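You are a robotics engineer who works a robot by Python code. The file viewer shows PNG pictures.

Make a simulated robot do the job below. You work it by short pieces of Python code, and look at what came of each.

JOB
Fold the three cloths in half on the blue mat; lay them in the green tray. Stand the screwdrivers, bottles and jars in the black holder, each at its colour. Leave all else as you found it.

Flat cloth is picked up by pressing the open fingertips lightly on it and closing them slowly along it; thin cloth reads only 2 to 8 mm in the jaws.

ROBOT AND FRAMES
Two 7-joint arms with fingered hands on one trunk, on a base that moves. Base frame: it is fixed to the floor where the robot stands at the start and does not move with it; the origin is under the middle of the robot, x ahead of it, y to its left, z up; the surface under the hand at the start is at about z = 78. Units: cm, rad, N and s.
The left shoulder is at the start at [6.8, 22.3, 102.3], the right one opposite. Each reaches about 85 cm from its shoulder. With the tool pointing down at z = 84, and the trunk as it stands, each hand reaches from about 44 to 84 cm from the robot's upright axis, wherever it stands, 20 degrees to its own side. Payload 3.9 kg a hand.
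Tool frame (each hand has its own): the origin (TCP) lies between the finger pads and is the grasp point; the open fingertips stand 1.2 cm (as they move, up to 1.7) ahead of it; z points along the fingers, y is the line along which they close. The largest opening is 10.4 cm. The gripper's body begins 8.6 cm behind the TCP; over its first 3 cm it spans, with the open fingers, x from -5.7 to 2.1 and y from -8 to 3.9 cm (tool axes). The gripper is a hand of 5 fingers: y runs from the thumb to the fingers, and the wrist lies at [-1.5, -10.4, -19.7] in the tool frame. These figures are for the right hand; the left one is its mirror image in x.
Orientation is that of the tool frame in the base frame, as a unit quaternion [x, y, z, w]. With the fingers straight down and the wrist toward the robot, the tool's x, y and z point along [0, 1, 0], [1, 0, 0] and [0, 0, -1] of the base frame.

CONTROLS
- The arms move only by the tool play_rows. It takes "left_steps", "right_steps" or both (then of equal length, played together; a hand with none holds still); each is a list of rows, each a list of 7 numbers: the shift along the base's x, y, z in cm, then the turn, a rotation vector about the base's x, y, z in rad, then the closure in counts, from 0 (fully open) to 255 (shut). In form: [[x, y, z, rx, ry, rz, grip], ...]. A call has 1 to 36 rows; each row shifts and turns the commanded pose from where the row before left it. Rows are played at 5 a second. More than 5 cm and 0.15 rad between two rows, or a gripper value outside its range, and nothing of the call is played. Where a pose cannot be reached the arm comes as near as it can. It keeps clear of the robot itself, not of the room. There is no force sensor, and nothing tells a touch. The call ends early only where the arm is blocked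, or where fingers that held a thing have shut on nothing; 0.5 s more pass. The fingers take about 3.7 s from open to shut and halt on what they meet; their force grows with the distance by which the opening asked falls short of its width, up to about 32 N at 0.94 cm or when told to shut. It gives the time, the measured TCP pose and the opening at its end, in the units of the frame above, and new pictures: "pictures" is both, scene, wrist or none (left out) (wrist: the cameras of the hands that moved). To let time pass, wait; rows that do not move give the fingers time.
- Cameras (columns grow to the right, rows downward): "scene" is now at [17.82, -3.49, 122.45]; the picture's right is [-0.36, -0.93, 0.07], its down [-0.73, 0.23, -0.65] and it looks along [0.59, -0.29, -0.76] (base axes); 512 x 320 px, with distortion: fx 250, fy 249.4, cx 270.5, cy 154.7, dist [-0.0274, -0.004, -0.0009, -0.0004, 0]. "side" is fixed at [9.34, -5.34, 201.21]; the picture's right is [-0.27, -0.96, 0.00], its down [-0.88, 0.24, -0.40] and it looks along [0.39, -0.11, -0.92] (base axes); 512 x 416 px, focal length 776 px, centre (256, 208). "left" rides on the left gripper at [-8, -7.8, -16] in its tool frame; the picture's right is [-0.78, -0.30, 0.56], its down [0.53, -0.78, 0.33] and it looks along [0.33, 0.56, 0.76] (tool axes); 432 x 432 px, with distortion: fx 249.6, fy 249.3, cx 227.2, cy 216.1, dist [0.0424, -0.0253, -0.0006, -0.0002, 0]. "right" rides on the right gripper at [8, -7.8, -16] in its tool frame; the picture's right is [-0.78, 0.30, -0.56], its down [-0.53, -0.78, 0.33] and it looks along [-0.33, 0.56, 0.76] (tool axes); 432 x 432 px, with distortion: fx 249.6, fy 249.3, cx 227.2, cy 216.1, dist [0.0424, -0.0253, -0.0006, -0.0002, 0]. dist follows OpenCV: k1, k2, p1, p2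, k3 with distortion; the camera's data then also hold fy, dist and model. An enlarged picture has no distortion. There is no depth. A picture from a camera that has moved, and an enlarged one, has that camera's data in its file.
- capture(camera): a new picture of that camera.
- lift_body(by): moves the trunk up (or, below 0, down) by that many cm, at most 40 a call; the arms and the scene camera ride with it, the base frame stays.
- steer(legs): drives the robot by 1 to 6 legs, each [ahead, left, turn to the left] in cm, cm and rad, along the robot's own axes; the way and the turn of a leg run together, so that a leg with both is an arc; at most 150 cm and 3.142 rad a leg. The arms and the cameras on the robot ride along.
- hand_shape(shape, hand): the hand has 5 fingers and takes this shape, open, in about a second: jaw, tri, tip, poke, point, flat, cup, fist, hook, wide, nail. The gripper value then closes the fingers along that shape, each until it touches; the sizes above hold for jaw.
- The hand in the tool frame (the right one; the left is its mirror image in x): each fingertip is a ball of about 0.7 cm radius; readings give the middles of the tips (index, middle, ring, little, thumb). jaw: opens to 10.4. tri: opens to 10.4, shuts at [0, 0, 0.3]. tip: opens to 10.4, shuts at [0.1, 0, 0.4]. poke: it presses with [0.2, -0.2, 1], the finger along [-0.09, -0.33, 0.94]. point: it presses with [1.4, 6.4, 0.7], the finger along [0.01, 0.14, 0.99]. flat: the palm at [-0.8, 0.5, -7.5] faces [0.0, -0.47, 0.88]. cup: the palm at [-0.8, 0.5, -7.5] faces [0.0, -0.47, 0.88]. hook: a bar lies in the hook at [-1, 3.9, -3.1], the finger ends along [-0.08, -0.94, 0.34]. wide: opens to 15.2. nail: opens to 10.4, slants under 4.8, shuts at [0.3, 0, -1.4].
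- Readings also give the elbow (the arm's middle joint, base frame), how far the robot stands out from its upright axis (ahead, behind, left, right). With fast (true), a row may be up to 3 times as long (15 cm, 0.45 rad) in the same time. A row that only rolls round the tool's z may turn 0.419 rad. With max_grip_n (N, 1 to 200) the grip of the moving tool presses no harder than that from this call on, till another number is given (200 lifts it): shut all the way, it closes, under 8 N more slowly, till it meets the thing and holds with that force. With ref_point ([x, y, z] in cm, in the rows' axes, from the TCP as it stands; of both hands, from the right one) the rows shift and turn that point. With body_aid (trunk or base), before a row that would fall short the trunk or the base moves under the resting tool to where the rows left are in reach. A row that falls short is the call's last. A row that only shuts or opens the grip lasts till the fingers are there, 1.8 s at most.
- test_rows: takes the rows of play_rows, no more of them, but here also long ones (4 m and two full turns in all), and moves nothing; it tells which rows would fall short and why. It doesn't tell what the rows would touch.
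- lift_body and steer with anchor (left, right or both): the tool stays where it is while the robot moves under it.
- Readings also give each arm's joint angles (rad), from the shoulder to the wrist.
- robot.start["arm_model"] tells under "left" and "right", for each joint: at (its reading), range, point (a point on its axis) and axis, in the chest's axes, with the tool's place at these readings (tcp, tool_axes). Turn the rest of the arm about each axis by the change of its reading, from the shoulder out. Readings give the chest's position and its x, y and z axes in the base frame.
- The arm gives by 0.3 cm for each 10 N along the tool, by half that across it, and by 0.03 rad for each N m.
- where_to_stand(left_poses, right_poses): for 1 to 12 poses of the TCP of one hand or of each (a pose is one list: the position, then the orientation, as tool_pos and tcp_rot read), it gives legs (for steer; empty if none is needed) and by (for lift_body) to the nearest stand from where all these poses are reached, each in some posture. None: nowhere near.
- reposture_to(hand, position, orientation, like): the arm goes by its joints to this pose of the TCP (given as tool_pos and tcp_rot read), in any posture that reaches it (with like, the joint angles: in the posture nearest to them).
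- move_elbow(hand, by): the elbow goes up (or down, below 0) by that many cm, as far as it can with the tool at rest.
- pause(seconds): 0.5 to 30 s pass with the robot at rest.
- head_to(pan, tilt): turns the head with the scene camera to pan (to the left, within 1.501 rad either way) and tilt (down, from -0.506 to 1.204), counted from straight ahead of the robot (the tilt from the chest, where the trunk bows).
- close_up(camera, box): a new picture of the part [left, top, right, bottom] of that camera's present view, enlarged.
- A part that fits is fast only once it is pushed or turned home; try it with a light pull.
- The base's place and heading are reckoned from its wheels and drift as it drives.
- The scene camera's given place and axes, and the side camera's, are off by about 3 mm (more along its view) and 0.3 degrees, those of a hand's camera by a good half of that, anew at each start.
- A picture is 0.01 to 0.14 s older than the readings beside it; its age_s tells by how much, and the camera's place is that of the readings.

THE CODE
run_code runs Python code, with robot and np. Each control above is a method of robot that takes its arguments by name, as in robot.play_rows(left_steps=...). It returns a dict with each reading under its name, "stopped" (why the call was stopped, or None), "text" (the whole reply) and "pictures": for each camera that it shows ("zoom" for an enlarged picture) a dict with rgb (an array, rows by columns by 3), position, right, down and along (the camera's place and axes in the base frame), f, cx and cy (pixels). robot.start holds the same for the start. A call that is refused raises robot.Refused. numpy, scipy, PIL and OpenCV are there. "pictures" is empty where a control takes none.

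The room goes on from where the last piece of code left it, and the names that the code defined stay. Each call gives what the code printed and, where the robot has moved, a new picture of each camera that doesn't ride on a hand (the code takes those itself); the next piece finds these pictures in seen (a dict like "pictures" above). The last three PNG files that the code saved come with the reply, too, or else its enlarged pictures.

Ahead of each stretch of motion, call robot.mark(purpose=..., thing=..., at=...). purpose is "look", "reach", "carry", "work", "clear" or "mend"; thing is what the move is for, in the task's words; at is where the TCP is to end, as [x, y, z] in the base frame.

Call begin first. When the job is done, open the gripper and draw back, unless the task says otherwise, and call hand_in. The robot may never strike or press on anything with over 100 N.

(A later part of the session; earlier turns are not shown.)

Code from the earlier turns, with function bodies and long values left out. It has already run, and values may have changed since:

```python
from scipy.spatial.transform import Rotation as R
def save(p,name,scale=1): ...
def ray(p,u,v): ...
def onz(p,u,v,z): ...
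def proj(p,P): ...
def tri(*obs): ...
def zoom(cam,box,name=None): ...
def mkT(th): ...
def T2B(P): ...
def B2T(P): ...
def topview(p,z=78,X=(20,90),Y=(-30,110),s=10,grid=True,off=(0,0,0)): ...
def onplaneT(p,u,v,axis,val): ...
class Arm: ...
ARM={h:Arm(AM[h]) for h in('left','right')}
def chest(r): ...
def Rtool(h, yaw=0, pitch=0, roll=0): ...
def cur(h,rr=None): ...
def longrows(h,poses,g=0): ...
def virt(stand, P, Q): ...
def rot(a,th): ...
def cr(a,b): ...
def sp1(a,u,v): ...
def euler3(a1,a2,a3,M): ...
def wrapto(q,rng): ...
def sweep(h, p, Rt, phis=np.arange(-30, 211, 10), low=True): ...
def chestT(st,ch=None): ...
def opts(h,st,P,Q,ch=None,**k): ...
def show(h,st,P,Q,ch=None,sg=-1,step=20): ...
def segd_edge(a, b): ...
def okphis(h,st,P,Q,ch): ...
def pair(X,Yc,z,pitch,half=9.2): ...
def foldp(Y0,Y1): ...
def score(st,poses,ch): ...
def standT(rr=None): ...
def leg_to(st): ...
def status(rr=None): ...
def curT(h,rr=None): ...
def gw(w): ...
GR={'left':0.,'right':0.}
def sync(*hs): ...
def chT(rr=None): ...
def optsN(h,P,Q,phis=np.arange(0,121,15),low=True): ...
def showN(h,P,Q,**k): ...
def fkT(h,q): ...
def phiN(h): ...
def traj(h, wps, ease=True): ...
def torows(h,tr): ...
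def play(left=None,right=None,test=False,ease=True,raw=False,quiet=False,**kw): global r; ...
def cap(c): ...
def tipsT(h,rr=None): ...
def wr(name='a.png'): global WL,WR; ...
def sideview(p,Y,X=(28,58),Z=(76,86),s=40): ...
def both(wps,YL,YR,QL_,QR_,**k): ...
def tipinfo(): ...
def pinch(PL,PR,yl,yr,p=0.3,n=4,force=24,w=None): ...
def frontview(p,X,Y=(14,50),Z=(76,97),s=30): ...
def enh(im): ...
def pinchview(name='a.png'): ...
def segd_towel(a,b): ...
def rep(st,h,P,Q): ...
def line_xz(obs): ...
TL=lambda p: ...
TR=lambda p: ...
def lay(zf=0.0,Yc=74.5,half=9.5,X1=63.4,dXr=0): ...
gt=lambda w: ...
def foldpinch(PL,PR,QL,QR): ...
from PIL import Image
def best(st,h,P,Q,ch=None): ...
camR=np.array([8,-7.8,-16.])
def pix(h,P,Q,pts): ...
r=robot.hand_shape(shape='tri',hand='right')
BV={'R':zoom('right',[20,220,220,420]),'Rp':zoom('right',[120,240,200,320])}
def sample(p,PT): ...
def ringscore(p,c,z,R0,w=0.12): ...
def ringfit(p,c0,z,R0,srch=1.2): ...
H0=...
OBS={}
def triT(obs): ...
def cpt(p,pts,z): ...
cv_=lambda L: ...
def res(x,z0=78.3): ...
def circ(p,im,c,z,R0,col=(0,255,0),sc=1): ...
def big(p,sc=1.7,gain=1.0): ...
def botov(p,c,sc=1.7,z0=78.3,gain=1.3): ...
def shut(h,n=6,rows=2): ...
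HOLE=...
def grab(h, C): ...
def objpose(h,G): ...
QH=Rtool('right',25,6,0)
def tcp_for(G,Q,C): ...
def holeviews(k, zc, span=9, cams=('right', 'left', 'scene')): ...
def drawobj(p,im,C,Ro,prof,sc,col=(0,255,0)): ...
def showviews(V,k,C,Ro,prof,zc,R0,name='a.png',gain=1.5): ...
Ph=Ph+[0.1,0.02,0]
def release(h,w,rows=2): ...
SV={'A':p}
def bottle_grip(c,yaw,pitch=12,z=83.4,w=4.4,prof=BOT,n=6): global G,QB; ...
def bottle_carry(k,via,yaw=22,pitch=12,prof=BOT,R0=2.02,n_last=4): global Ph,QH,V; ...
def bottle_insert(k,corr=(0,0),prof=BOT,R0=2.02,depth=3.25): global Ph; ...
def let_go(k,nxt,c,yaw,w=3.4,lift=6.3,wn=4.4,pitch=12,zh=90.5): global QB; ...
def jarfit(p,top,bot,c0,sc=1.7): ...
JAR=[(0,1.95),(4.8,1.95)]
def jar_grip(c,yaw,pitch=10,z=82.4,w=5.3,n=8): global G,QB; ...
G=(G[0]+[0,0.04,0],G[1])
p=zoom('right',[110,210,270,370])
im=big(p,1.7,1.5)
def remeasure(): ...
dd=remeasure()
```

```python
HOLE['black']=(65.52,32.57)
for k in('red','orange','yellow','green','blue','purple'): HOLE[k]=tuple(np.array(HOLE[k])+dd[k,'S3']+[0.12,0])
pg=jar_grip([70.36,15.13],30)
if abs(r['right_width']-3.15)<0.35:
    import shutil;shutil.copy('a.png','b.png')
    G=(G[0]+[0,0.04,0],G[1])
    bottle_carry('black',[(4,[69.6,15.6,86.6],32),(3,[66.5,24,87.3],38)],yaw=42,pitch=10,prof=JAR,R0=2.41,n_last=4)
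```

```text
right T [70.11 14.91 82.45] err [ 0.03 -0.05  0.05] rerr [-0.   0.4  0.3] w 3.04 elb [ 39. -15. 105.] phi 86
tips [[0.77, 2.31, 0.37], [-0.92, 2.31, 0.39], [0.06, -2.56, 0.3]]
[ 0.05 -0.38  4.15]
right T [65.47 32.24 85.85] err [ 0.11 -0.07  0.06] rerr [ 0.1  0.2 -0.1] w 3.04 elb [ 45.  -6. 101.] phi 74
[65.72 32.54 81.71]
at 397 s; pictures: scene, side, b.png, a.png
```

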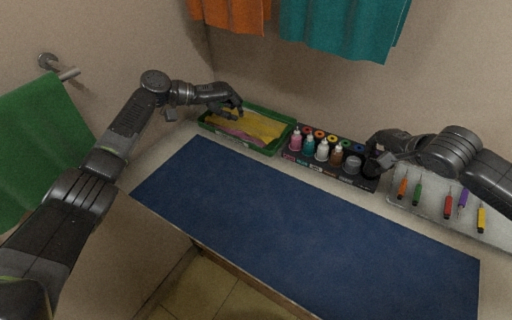

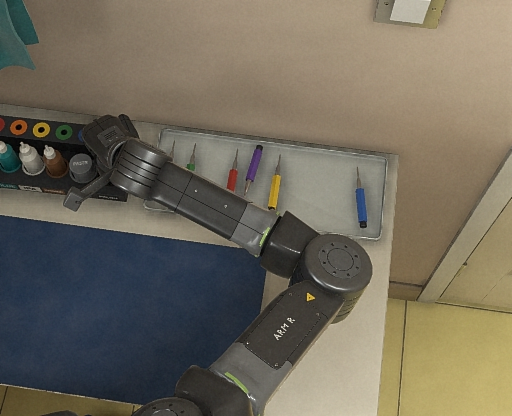

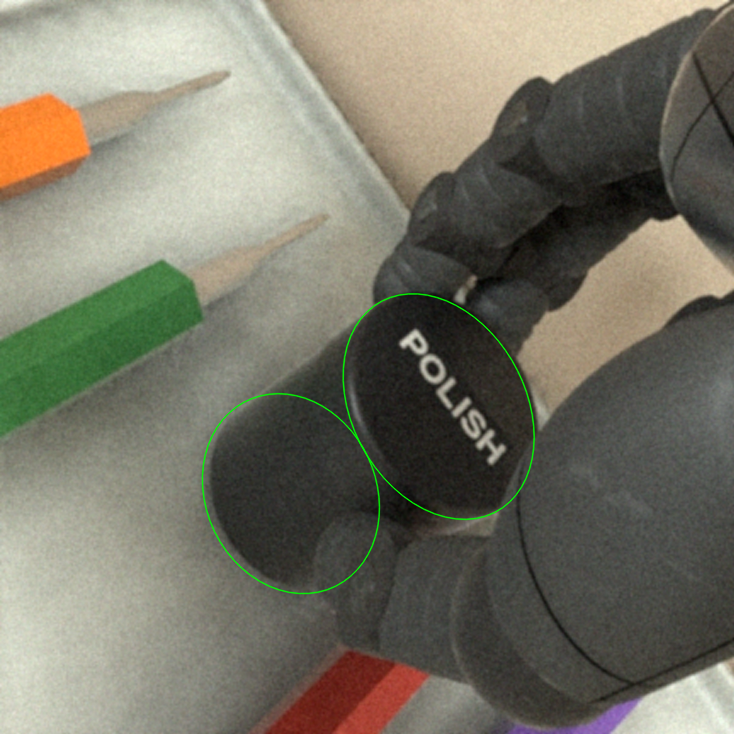

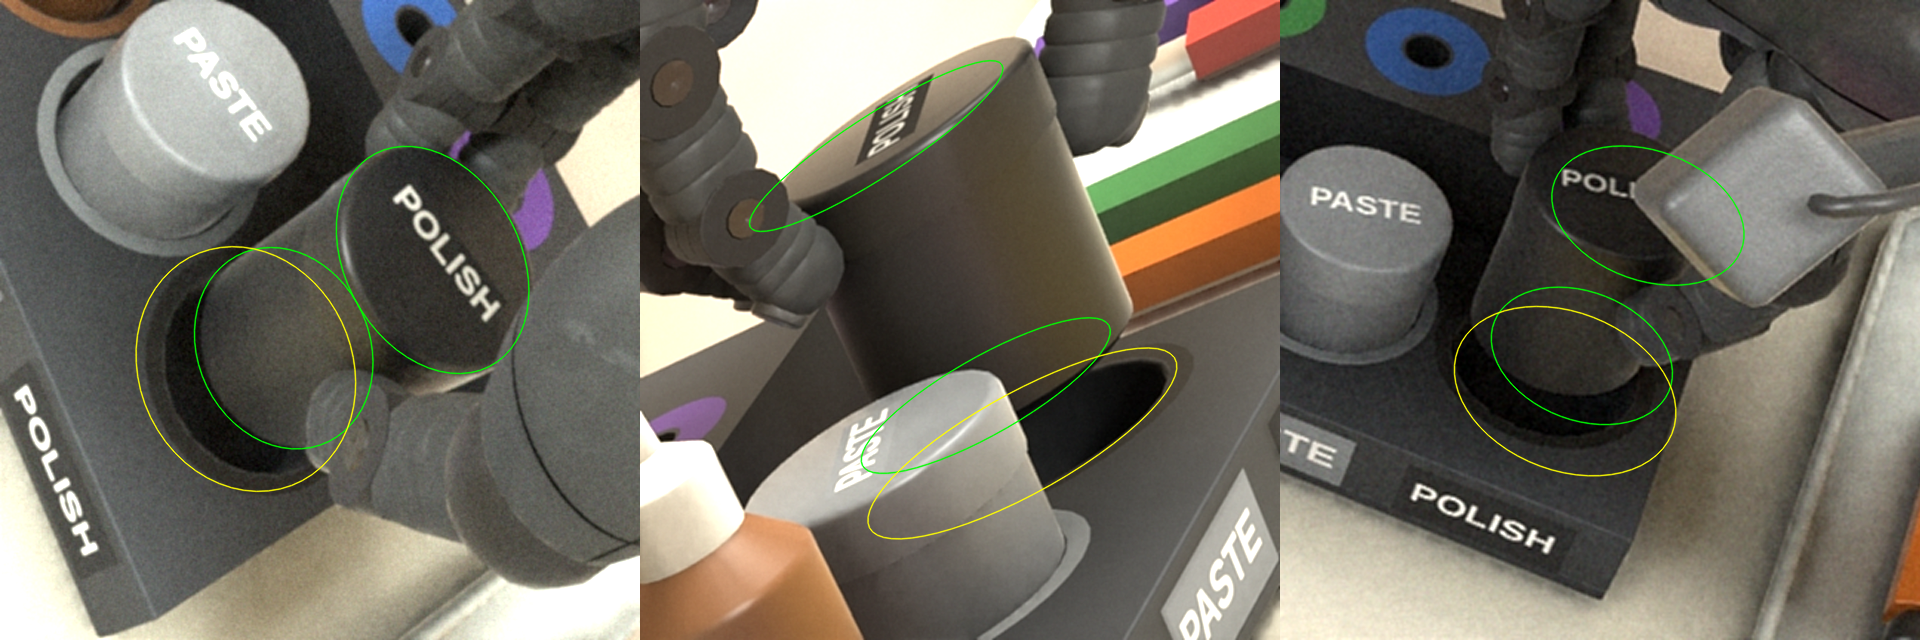

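```python
bottle_insert('black',(-0.05,-0.03),prof=JAR,R0=2.41,depth=2.45)
```

```text
right T [65.4  32.13 83.42] err [ 0.09 -0.15  0.08] rerr [ 0.1  0.2 -0.1] w 3.07 elb [ 44.  -6. 101.] phi 74
[65.64 32.44 79.28] [[0.77, 2.31, 0.37], [-0.87, 2.17, 0.34], [0.06, -2.56, 0.3]]
at 398 s; pictures: scene, side, a.png
```

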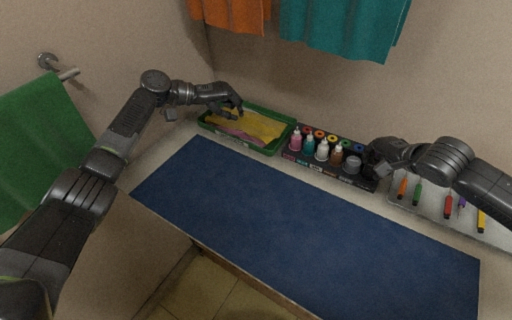

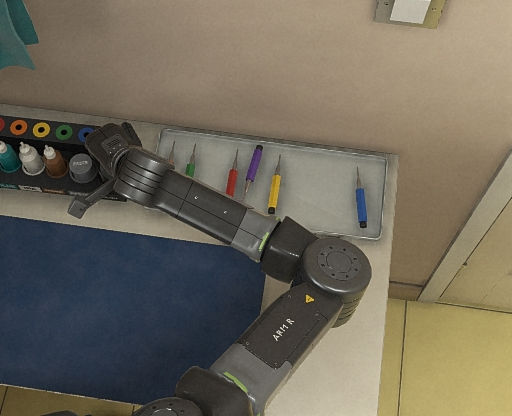

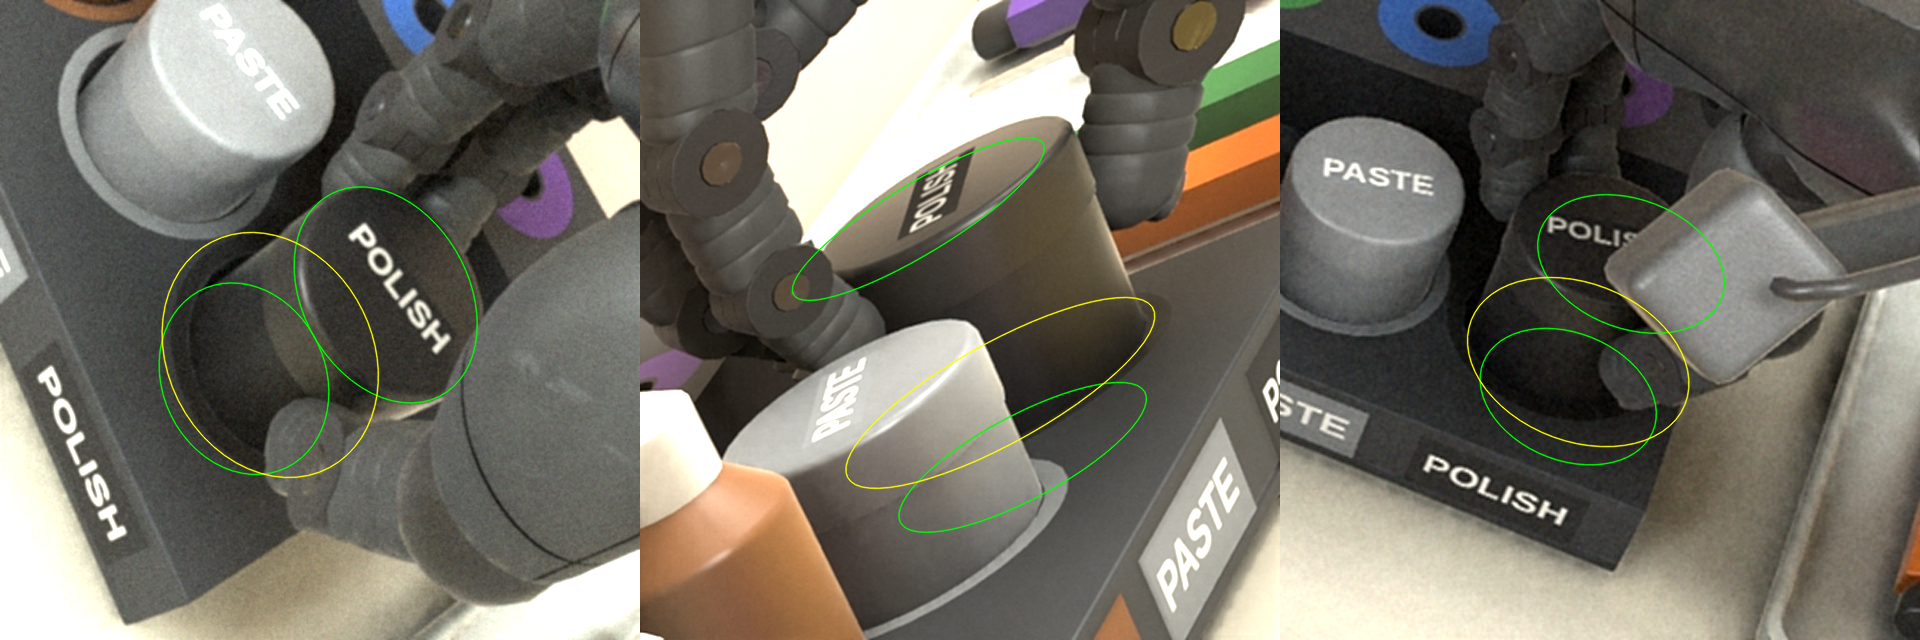

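```python
let_go('black',None,None,None,w=3.85,lift=5.5)
dd2=remeasure()
ims=[topview(SV[k],79.1,X=(60,79),Y=(0,27),s=27) for k in('A','D')]+[topview(SV['B'],79.1,X=(60,79),Y=(-15,12),s=27),topview(BV['R'],79.1,X=(60,79),Y=(-15,12),s=27)]
Image.fromarray(np.vstack([np.hstack(ims[:2]),np.hstack(ims[2:])])).save('b.png')
```

```text
right T [65.27 32.02 83.53] err [ 0.15 -0.09  0.04] rerr [ 0.1  0.2 -0.1] w 3.66 elb [ 44.  -6. 101.] phi 74
black  S3 d(0.51 0.08) e0.022 D3 d(0.25 -0.43) e0.100
red  S3 d(0.03 0.18) e0.010
orange  S3 d(0.11 0.18) e0.009 D3 d(0.11 0.19) e0.002
yellow  S3 d(0.19 0.18) e0.009 D3 d(0.20 0.19) e0.002
green  S3 d(0.28 0.19) e0.009 D3 d(0.29 0.19) e0.002
blue  S3 d(0.37 0.18) e0.008 D3 d(-1.00 1.00) e0.109
purple  S3 d(0.45 0.18) e0.008 D3 d(-0.88 0.24) e0.119
at 401 s; pictures: scene, side, a.png, b.png
```

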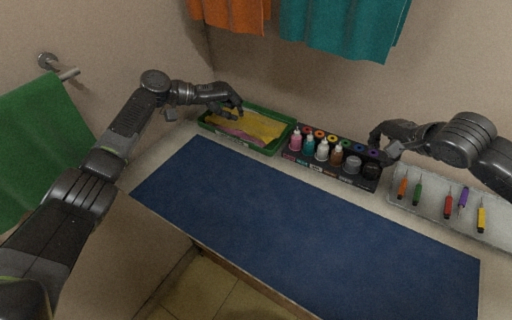

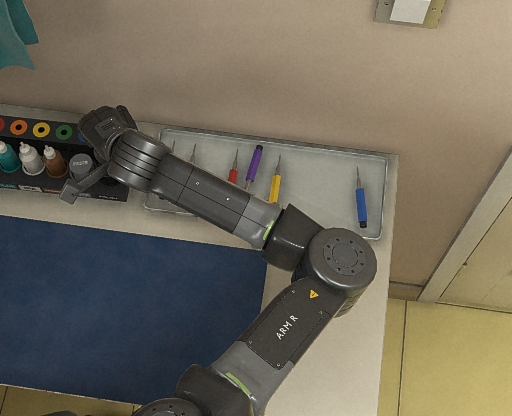

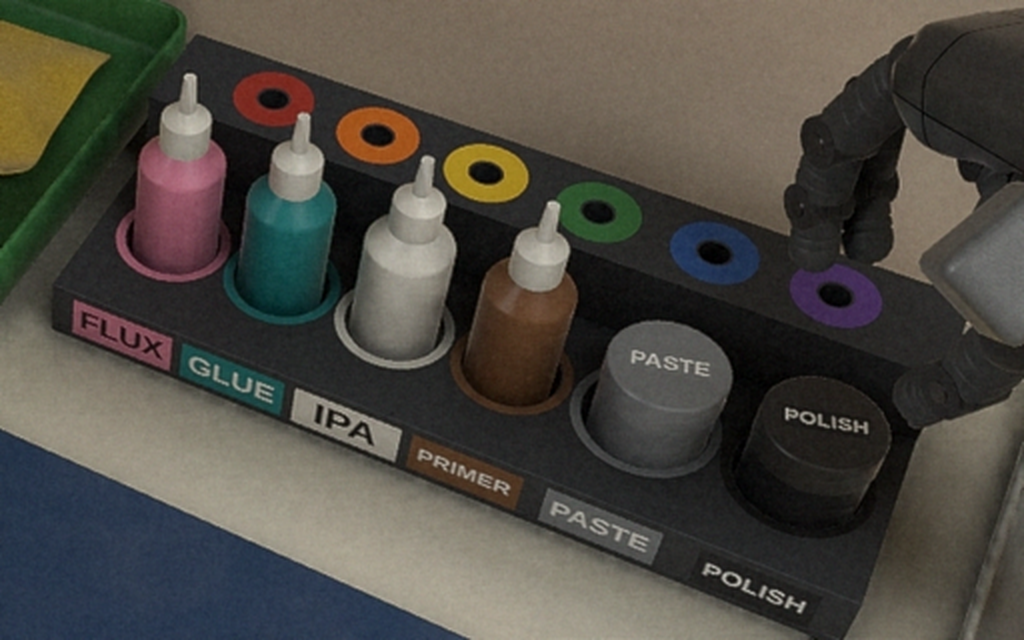

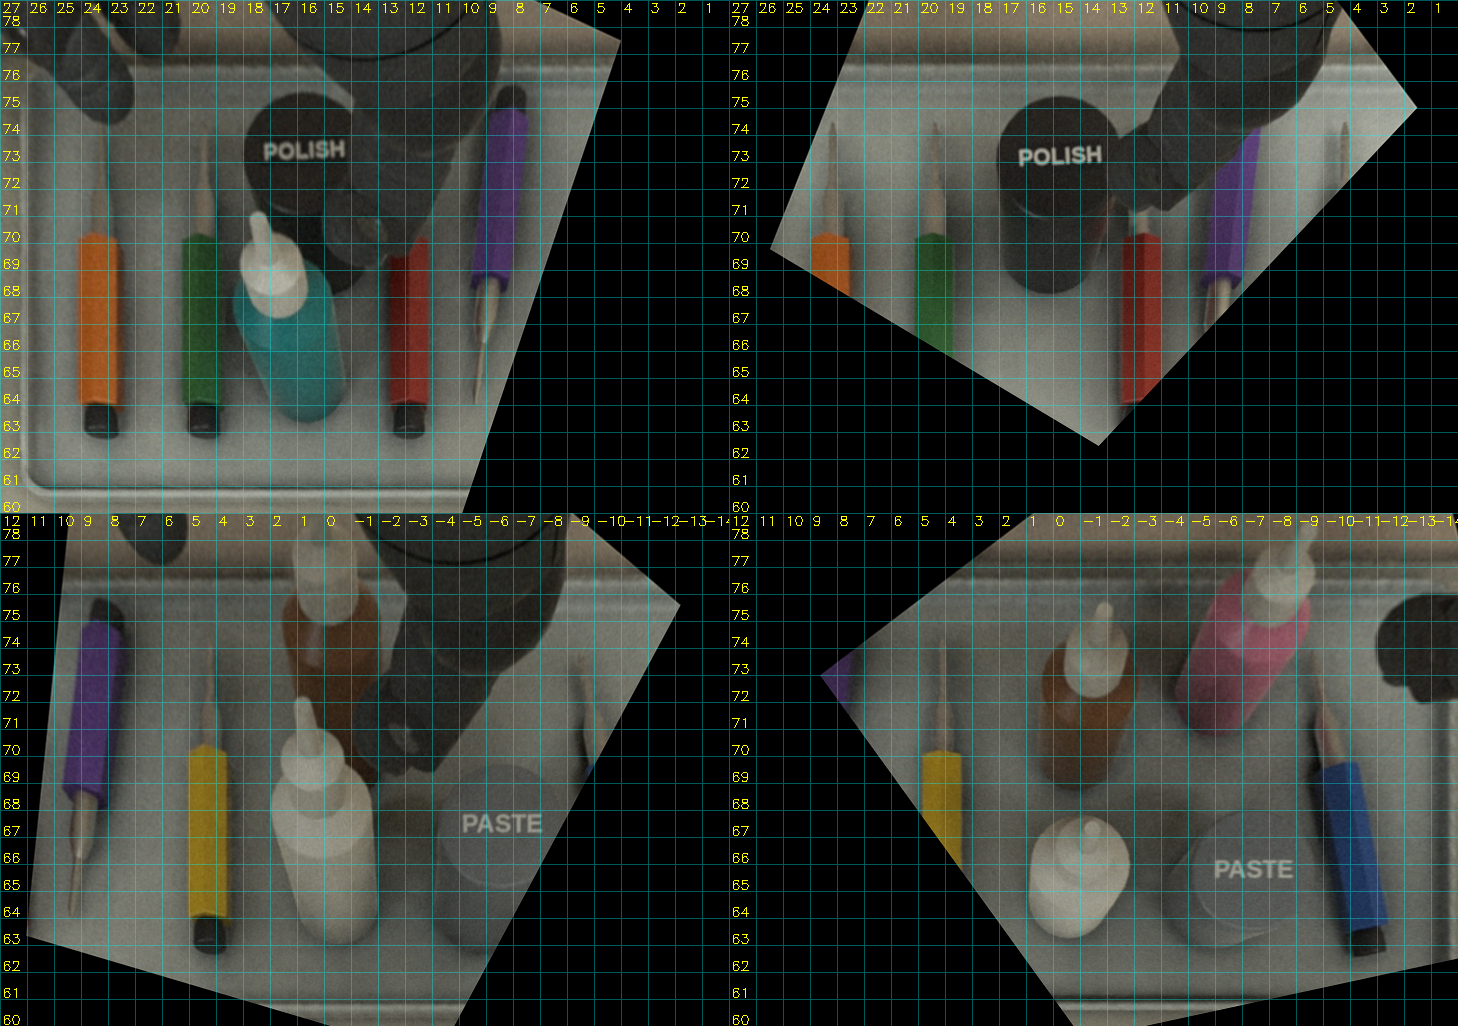

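```python
def show2(P,Q,h='right'):
    o=optsN(h,P,Q,phis=[40,70,100]);W=np.array(P)+Q.apply(ARM[h].wt)
    print(np.round(P,1),'W',W.round(0),'cam',(np.array(P)+Q.apply(camR)).round(0))
    for ph,q,mg,e,d in o: print('    ',ph,q.round(2),'%.2f'%mg,e.round(0))
print(r['right_joint angles'])
for P,Q in [([72,8.4,79.5],Rtool('right',-96.5,0,20)),([66.5,-2,79.5],Rtool('right',55,0,20)),([66.5,-2,79.5],Rtool('right',0,0,20)),([66.4,11.85,79.5],Rtool('right',90,0,-45)),([66.5,-2,79.5],Rtool('right',55,0,-45)),([70.8,53.5,92],Rtool('right',-5,0,45)),
            ([71.5,8.4,79.5],Rtool('right',83.5,0,-15)),([66.5,-2,79.5],Rtool('right',-96,0,-15))]:
    show2(P,Q)
```

```text
[1.105, 0.901, -1.073, 1.887, 0.829, -1.023, 0.63]
[72.   8.4 79.5] W [65. 20. 98.] cam [75. 16. 97.]
     70 [ 0.99  0.77 -1.02  1.41  0.49 -1.93  2.59] 0.07 [45. -3. 99.]
     70 [ 0.99  0.77 -1.02  1.41 -2.65  1.93 -0.55] 0.07 [45. -3. 99.]
     100 [ 1.45  0.82 -1.77  1.41  0.95 -1.7   2.86] 0.14 [ 48.  -3. 108.]
     100 [ 1.45  0.82 -1.77  1.41 -2.2   1.7  -0.28] 0.31 [ 48.  -3. 108.]
[66.5 -2.  79.5] W [ 67. -15.  98.] cam [60. -7. 97.]
     40 [ 0.51  0.89  0.1   1.    1.45 -1.61 -0.9 ] 0.40 [ 37. -11.  96.]
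     40 [ 0.51  0.89  0.1   1.   -1.69  1.61  2.24] 0.40 [ 37. -11.  96.]
     70 [ 0.58  1.13 -0.42  1.    1.91 -1.35 -0.93] 0.66 [ 37. -14. 101.]
     70 [ 0.58  1.13 -0.42  1.   -1.24  1.35  2.22] 0.66 [ 37. -14. 101.]
     100 [ 1.12  1.28 -1.4   1.    2.41 -1.13 -1.08] 0.45 [ 39. -16. 108.]
     100 [ 1.12  1.28 -1.4   1.   -0.73  1.13  2.06] 0.87 [ 39. -16. 108.]
[66.5 -2.  79.5] W [ 56. -10.  98.] cam [59.  0. 97.]
     40 [ 0.    0.75  0.46  1.66  0.97 -1.19  0.22] 0.82 [ 27. -12.  90.]
     40 [ 0.    0.75  0.46  1.66 -2.17  1.19 -2.93] 0.08 [ 27. -12.  90.]
     70 [-0.21  1.1   0.26  1.66  1.19 -0.83  0.44] 0.85 [ 27. -19.  99.]
     70 [-0.21  1.1   0.26  1.66 -1.95  0.83 -2.7 ] 0.30 [ 27. -19.  99.]
     100 [-0.47  1.47  0.14  1.66  1.38 -0.45  0.62] 0.68 [ 30. -21. 110.]
     100 [-0.47  1.47  0.14  1.66 -1.76  0.45 -2.52] 0.48 [ 30. -21. 110.]
[66.4 11.8 79.5] W [54.  1. 95.] cam [49.  4. 85.]
     40 [ 0.02  0.65  0.2   1.86  1.09 -0.97 -1.51] 0.65 [26. -9. 87.]
     40 [ 0.02  0.65  0.2   1.86 -2.05  0.97  1.63] 0.65 [26. -9. 87.]
     70 [-0.01  1.05 -0.12  1.86  1.2  -0.58 -1.26] 0.65 [ 29. -17.  97.]
     70 [-0.01  1.05 -0.12  1.86 -1.94  0.58  1.89] 0.65 [ 29. -17.  97.]
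     100 [ 0.69  1.4  -1.12  1.86  0.98 -0.18 -0.71] 0.65 [ 35. -18. 108.]
     100 [ 0.69  1.4  -1.12  1.86 -2.16  0.18  2.43] 0.57 [ 35. -18. 108.]
[66.5 -2.  79.5] W [50. -3. 95.] cam [48.  1. 85.]
     40 [-0.15  0.61  0.4   1.94  0.6  -0.9  -0.94] 0.58 [ 21. -10.  87.]
     40 [-0.15  0.61  0.4   1.94 -2.54  0.9   2.21] 0.32 [ 21. -10.  87.]
     70 [-0.34  1.    0.21  1.94  0.49 -0.66 -0.39] 0.58 [ 24. -18.  97.]
     70 [-0.34  1.    0.21  1.94 -2.65  0.66  2.75] 0.21 [ 24. -18.  97.]
     100 [-0.47  1.42  0.02  1.94  0.11 -0.52  0.38] 0.58 [ 29. -21. 108.]
[70.8 53.5 92. ] W [ 59.  39. 105.] cam [ 63.  49. 109.]
     40 [ 1.    0.19 -0.73  1.36  0.34 -1.07  1.48] 0.60 [45. 15. 95.]
     40 [ 1.    0.19 -0.73  1.36 -2.81  1.07 -1.66] 0.06 [45. 15. 95.]
     70 [ 1.27  0.37 -1.23  1.36  0.53 -0.92  1.85] 0.77 [ 49.  11. 102.]
     70 [ 1.27  0.37 -1.23  1.36 -2.61  0.92 -1.3 ] 0.26 [ 49.  11. 102.]
     100 [ 1.61  0.39 -1.78  1.36  0.67 -0.73  2.23] 0.78 [ 51.  11. 112.]
     100 [ 1.61  0.39 -1.78  1.36 -2.47  0.73 -0.91] 0.40 [ 51.  11. 112.]
[71.5  8.4 79.5] W [67. -2. 99.] cam [59.  2. 93.]
     40 [ 0.51  0.78 -0.04  1.34  1.26 -1.37 -1.29] 0.64 [38. -7. 93.]
     40 [ 0.51  0.78 -0.04  1.34 -1.88  1.37  1.85] 0.64 [38. -7. 93.]
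     70 [ 0.67  1.07 -0.59  1.34  1.65 -1.03 -1.25] 0.97 [ 39. -13. 100.]
     70 [ 0.67  1.07 -0.59  1.34 -1.49  1.03  1.9 ] 0.97 [ 39. -13. 100.]
     100 [ 1.36  1.22 -1.64  1.34  2.14 -0.72 -1.39] 0.72 [ 41. -14. 109.]
     100 [ 1.36  1.22 -1.64  1.34 -1.    0.72  1.76] 0.92 [ 41. -14. 109.]
[66.5 -2.  79.5] W [71.  8. 99.] cam [79.  5. 93.]
     100 [ 1.44  0.94 -1.72  1.15  1.24 -1.84  2.2 ] 0.17 [ 46.  -6. 109.]
     100 [ 1.44  0.94 -1.72  1.15 -1.9   1.84 -0.95] 0.17 [ 46.  -6. 109.]
at 401 s; pictures: none, as the robot has not moved
```

```python
for y in(-50,-60,-70): show2([68.3,-3,79.5],Rtool('right',y,0,-10))
show2([66.3,-4.3,79.5],Rtool('right',120,0,-45))
robot.mark(purpose="reach",thing="purple screwdriver",at=list(T2B([71.3,8.3,79.5])))
r=robot.hand_shape(shape='tip',hand='right');sync('right');GR['right']=0
QS=Rtool('right',83.5,0,-12)
play(right=[(7,[69.5,14,88],Rtool('right',75,2,-9),gt(4)),(5,[71.2,8.2,83.0],QS,gt(2.6))])
tipinfo()
p=zoom('right',[130,190,290,350]);SV['E']=p
save(p,'a.png',1.7)
Image.fromarray(topview(p,79.15,X=(62,78),Y=(2,14),s=50)).save('b.png')
```

```text
[68.3 -3.  79.5] W [63.  6. 99.] cam [71. 10. 94.]
     40 [ 0.47  0.71 -0.11  1.58  0.05 -1.83  1.08] 0.18 [37. -6. 91.]
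     70 [ 0.67  1.04 -0.65  1.58  0.49 -1.73  1.46] 0.28 [ 39. -12.  99.]
     70 [ 0.67  1.04 -0.65  1.58 -2.66  1.73 -1.68] 0.21 [ 39. -12.  99.]
     100 [ 1.43  1.18 -1.72  1.58  0.86 -1.49  1.76] 0.52 [ 42. -13. 110.]
     100 [ 1.43  1.18 -1.72  1.58 -2.29  1.49 -1.38] 0.52 [ 42. -13. 110.]
[68.3 -3.  79.5] W [65.  7. 99.] cam [74.  9. 94.]
     40 [ 0.54  0.7  -0.16  1.5   0.03 -1.91  1.22] 0.09 [38. -5. 91.]
     70 [ 0.76  1.01 -0.73  1.5   0.52 -1.81  1.59] 0.19 [ 40. -11. 100.]
     70 [ 0.76  1.01 -0.73  1.5  -2.63  1.81 -1.55] 0.19 [ 40. -11. 100.]
     100 [ 1.44  1.13 -1.73  1.5   0.92 -1.57  1.87] 0.44 [ 43. -11. 110.]
     100 [ 1.44  1.13 -1.73  1.5  -2.22  1.57 -1.27] 0.44 [ 43. -11. 110.]
[68.3 -3.  79.5] W [67.  7. 99.] cam [76.  8. 94.]
     40 [ 0.61  0.69 -0.21  1.41  0.03 -1.99  1.36] 0.02 [39. -4. 92.]
     70 [ 0.84  0.97 -0.8   1.41  0.56 -1.89  1.72] 0.12 [ 41.  -9. 100.]
     70 [ 0.84  0.97 -0.8   1.41 -2.59  1.89 -1.42] 0.12 [ 41.  -9. 100.]
     100 [ 1.45  1.08 -1.73  1.41  1.   -1.64  1.98] 0.37 [ 44. -10. 109.]
     100 [ 1.45  1.08 -1.73  1.41 -2.15  1.64 -1.17] 0.37 [ 44. -10. 109.]
[66.3 -4.3 79.5] W [ 60. -20.  95.] cam [ 56. -20.  85.]
     40 [ 0.16  0.86  0.43  1.17  1.68 -1.6  -2.49] 0.40 [ 31. -13.  93.]
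     40 [ 0.16  0.86  0.43  1.17 -1.46  1.6   0.65] 0.40 [ 31. -13.  93.]
     70 [ 0.04  1.13  0.09  1.17  2.13 -1.32 -2.59] 0.42 [ 31. -18.  99.]
     70 [ 0.04  1.13  0.09  1.17 -1.01  1.32  0.56] 0.69 [ 31. -18.  99.]
     100 [ 0.25  1.4  -0.56  1.17  2.64 -1.11 -2.82] 0.19 [ 33. -19. 107.]
     100 [ 0.25  1.4  -0.56  1.17 -0.5   1.11  0.32] 0.89 [ 33. -19. 107.]
right T [71.2   8.23 83.02] err [0.   0.03 0.02] rerr [-0.   0.2  0.2] w 2.51 elb [ 40. -14. 106.] phi 82
left [[-0.14, 0.91, 0.33], [0.9, -0.41, -4.67], [0.04, -0.97, 0.35]] zb [88.88 92.54 87.82]
right [[-0.03, 2.08, 0.37], [-0.9, -0.42, -4.66], [-0.05, -2.2, 0.32]] zb [81.96 87.07 81.92]
at 406 s; pictures: scene, side, a.png, b.png
```

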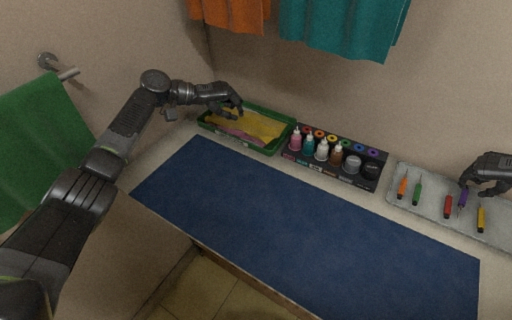

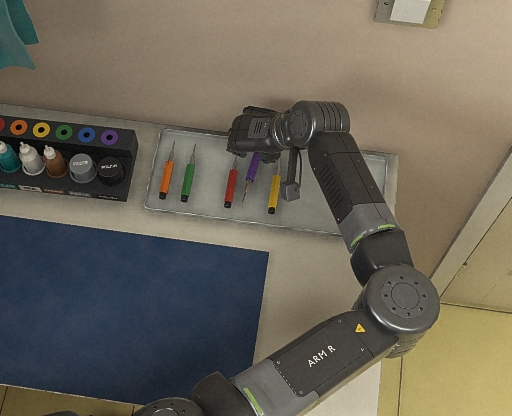

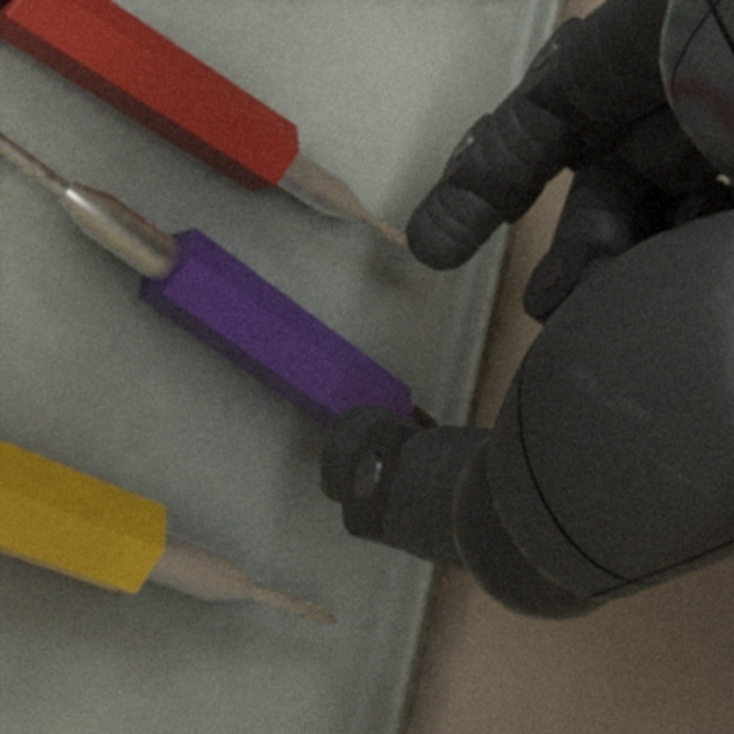

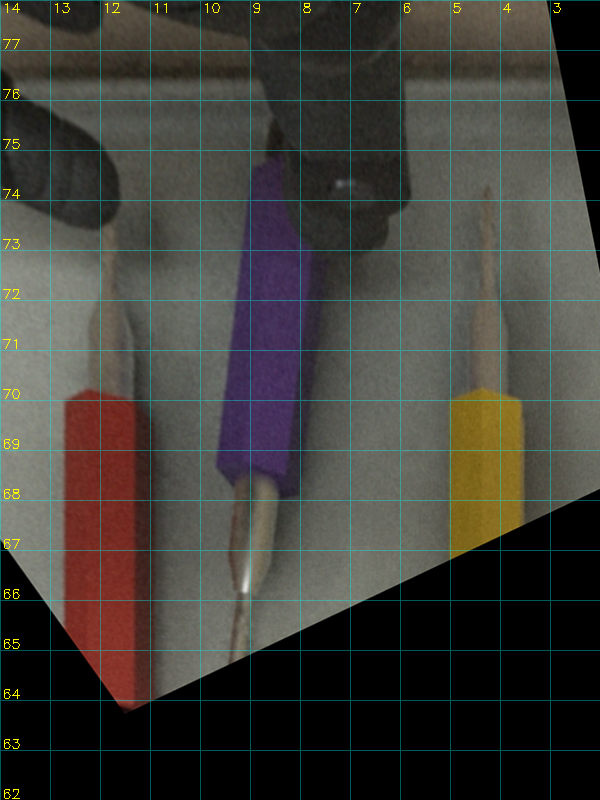

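```python
play(right=[(4,[71.15,8.32,79.5],QS,gt(2.3))]);tipinfo()
p1=zoom('right',[130,170,290,330])
shut('right',10)
p2=zoom('right',[130,170,290,330])
Image.fromarray(np.hstack([big(p1,1.7,1.5),big(p2,1.7,1.5)])).save('a.png')
```

```text
right T [71.12  8.36 79.65] err [-0.03  0.04  0.15] rerr [-0.   0.1  0.2] w 2.41 elb [ 40. -14. 105.] phi 84
left [[-0.14, 0.91, 0.33], [0.9, -0.41, -4.67], [0.04, -0.97, 0.35]] zb [88.9  92.56 87.84]
right [[0.01, 2.01, 0.45], [-0.9, -0.42, -4.66], [-0.01, -1.95, 0.3]] zb [78.51 83.7  78.56]
right T [71.14  8.38 79.67] err [-0.01  0.06  0.17] rerr [-0.   0.1  0.2] w 0.79 elb [ 40. -14. 105.] phi 84
tips [[0.02, 1.39, 0.4], [-0.95, -0.26, -5.12], [0.07, -1.23, 0.27]]
at 408 s; pictures: scene, side, a.png
```

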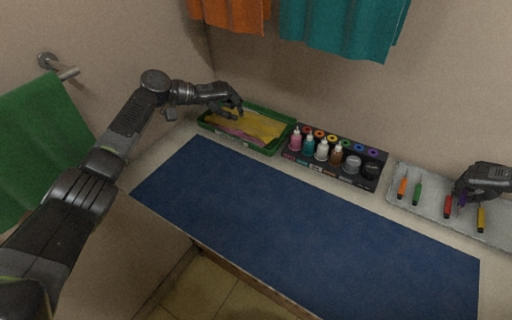

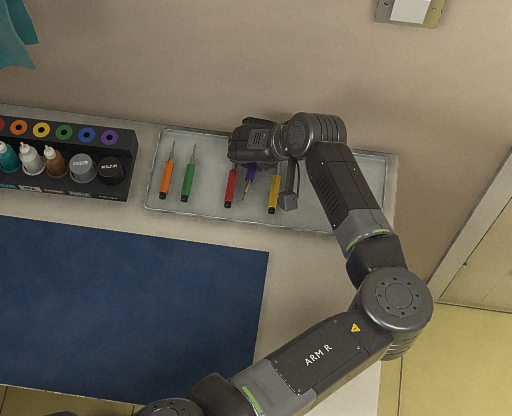

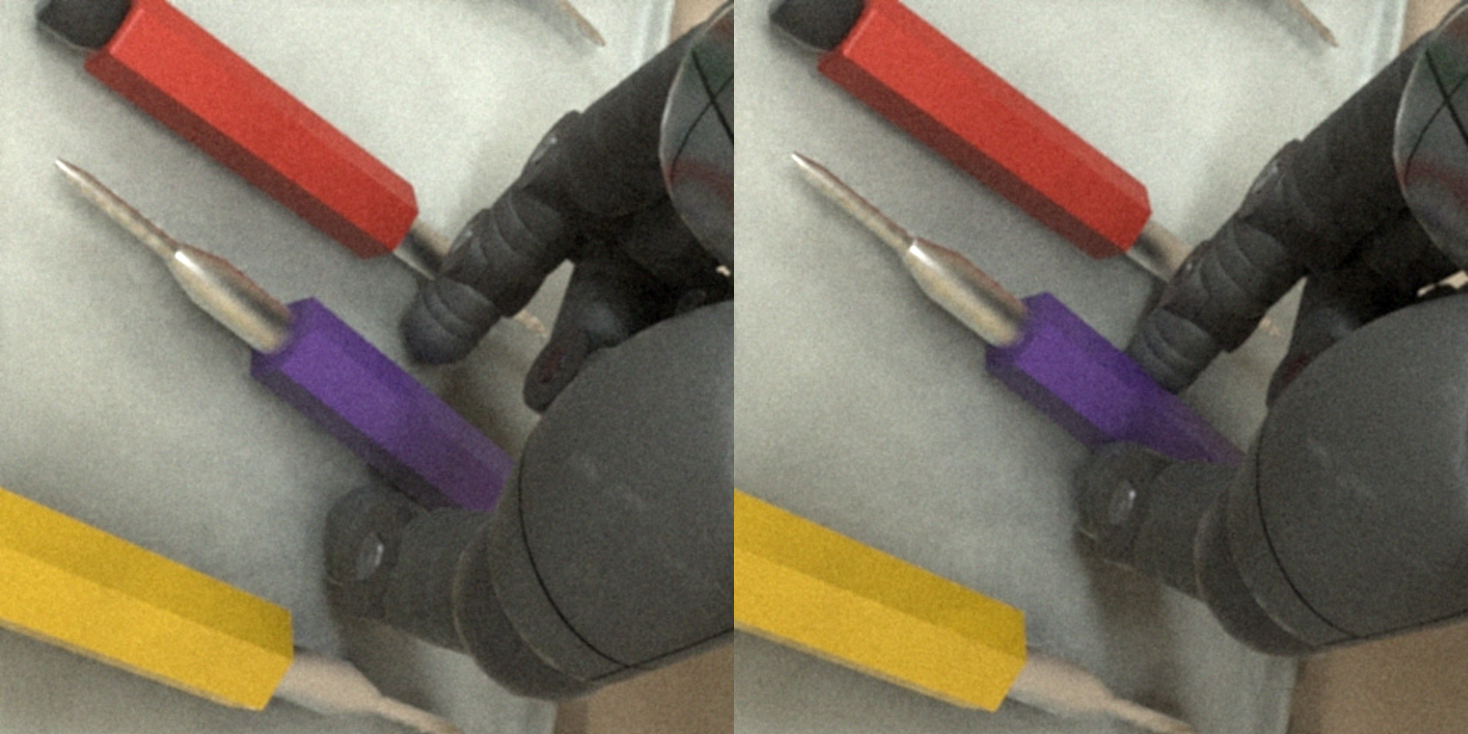

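```python
robot.mark(purpose="carry",thing="purple screwdriver",at=list(T2B([67.6,-3.5,79.7])))
play(right=[(3,[71.1,8.2,82.2],QS,255)])
p1=zoom('right',[130,170,290,330]);save(big(p1,1.7,1.5),'a.png')
print(r['right_width'])
```

```text
right T [71.08  8.26 82.2 ] err [-0.02  0.06  0.  ] rerr [-0.2  0.2  0.1] w 0.1 elb [ 40. -14. 106.] phi 84
0.1
at 409 s; pictures: scene, side, a.png
```

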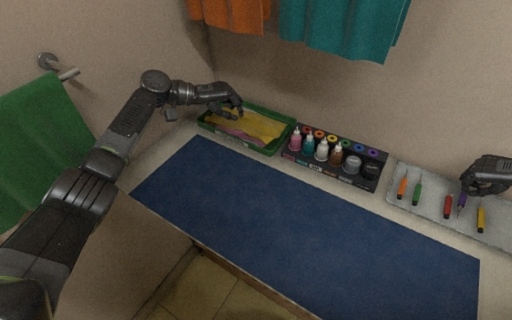

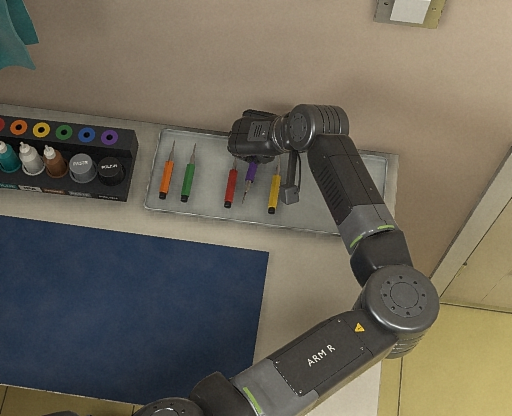

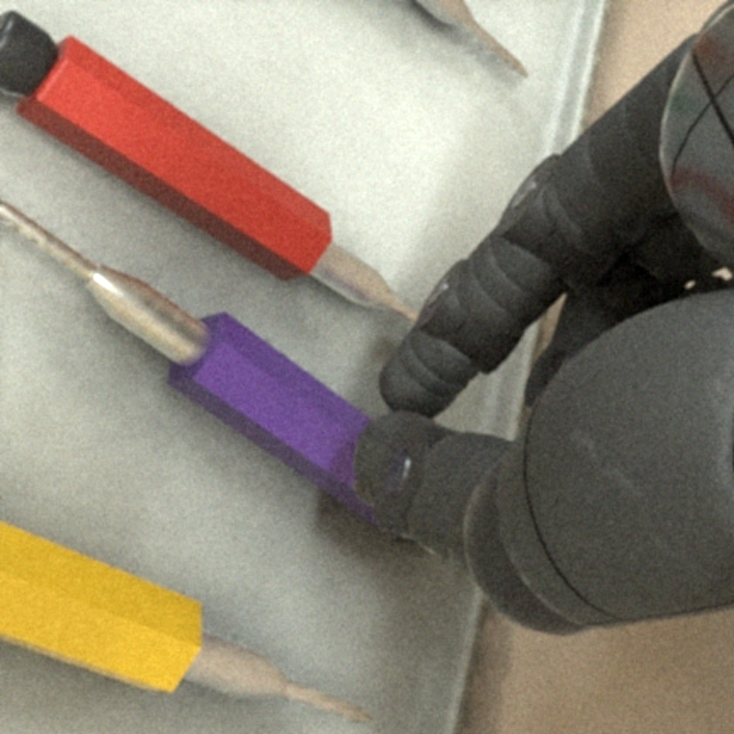

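```python
robot.mark(purpose="mend",thing="purple screwdriver",at=list(T2B([71.15,8.3,79.5])))
r=robot.hand_shape(shape='nail',hand='right');sync('right');GR['right']=0
print(r['right_fingertips'],r['right_width'])
p=zoom('right',[110,170,290,350])
Image.fromarray(topview(p,79.15,X=(62,78),Y=(2,14),s=50)).save('b.png')
QS=Rtool('right',83.5,0,-8)
play(right=[(8,[71.15,8.32,81.6],QS,gt(2.5))],ease=False);tipinfo()
p1=zoom('right',[150,190,270,310]);save(big(p1,1.7,1.5),'a.png')
```

```text
[[0.02, 5.34, 0.39], [-0.9, -0.34, -4.71], [-2.48, -0.73, -5.5], [-3.56, -0.8, -6.18], [0.0, -5.84, 0.21]] 9.47
right T [71.13  8.3  81.62] err [-0.02 -0.02  0.02] rerr [-0.1 -0.3  0.3] w 3.37 elb [ 41. -13. 105.] phi 82
left [[-0.14, 0.91, 0.33], [0.9, -0.41, -4.67], [0.04, -0.97, 0.35]] zb [88.88 92.54 87.82]
right [[0.15, 2.25, -1.4], [-0.89, -0.41, -4.7], [0.22, -2.6, -1.52]] zb [82.28 85.7  82.29]
at 412 s; pictures: scene, side, b.png, a.png
```

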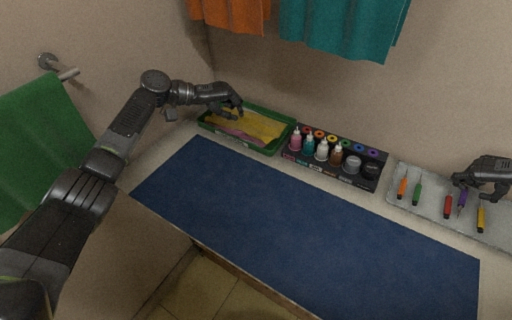

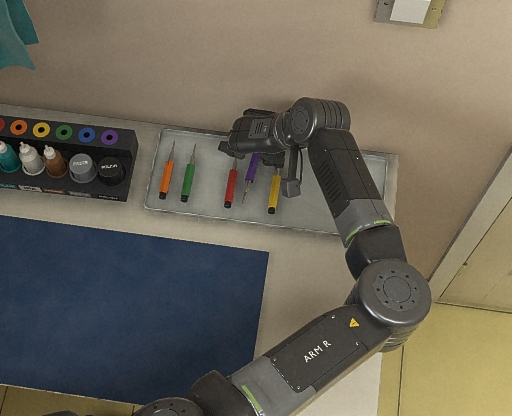

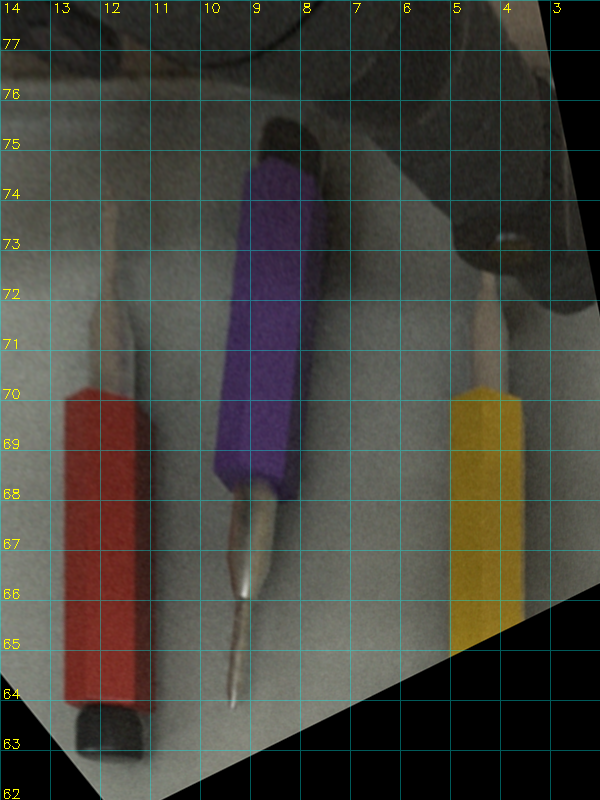

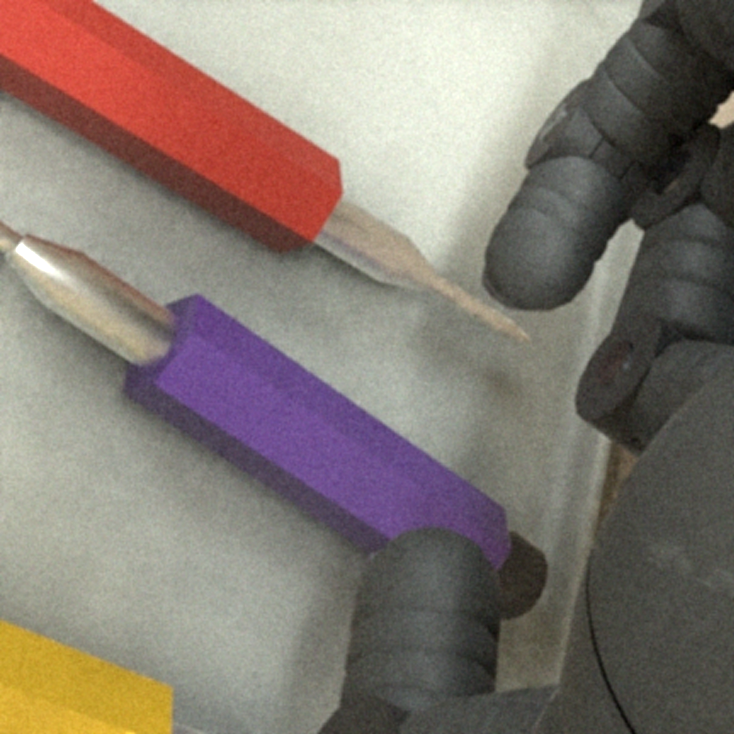

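```python
save(big(zoom('scene',[432,150,512,230]),2,1.6),'a.png')
save(big(zoom('right',[130,130,330,330]),2,1.6),'b.png')
save(big(zoom('left',[350,0,432,82]),2,1.3),'c.png')
```

```text
at 412 s; pictures: a.png, b.png, c.png
```

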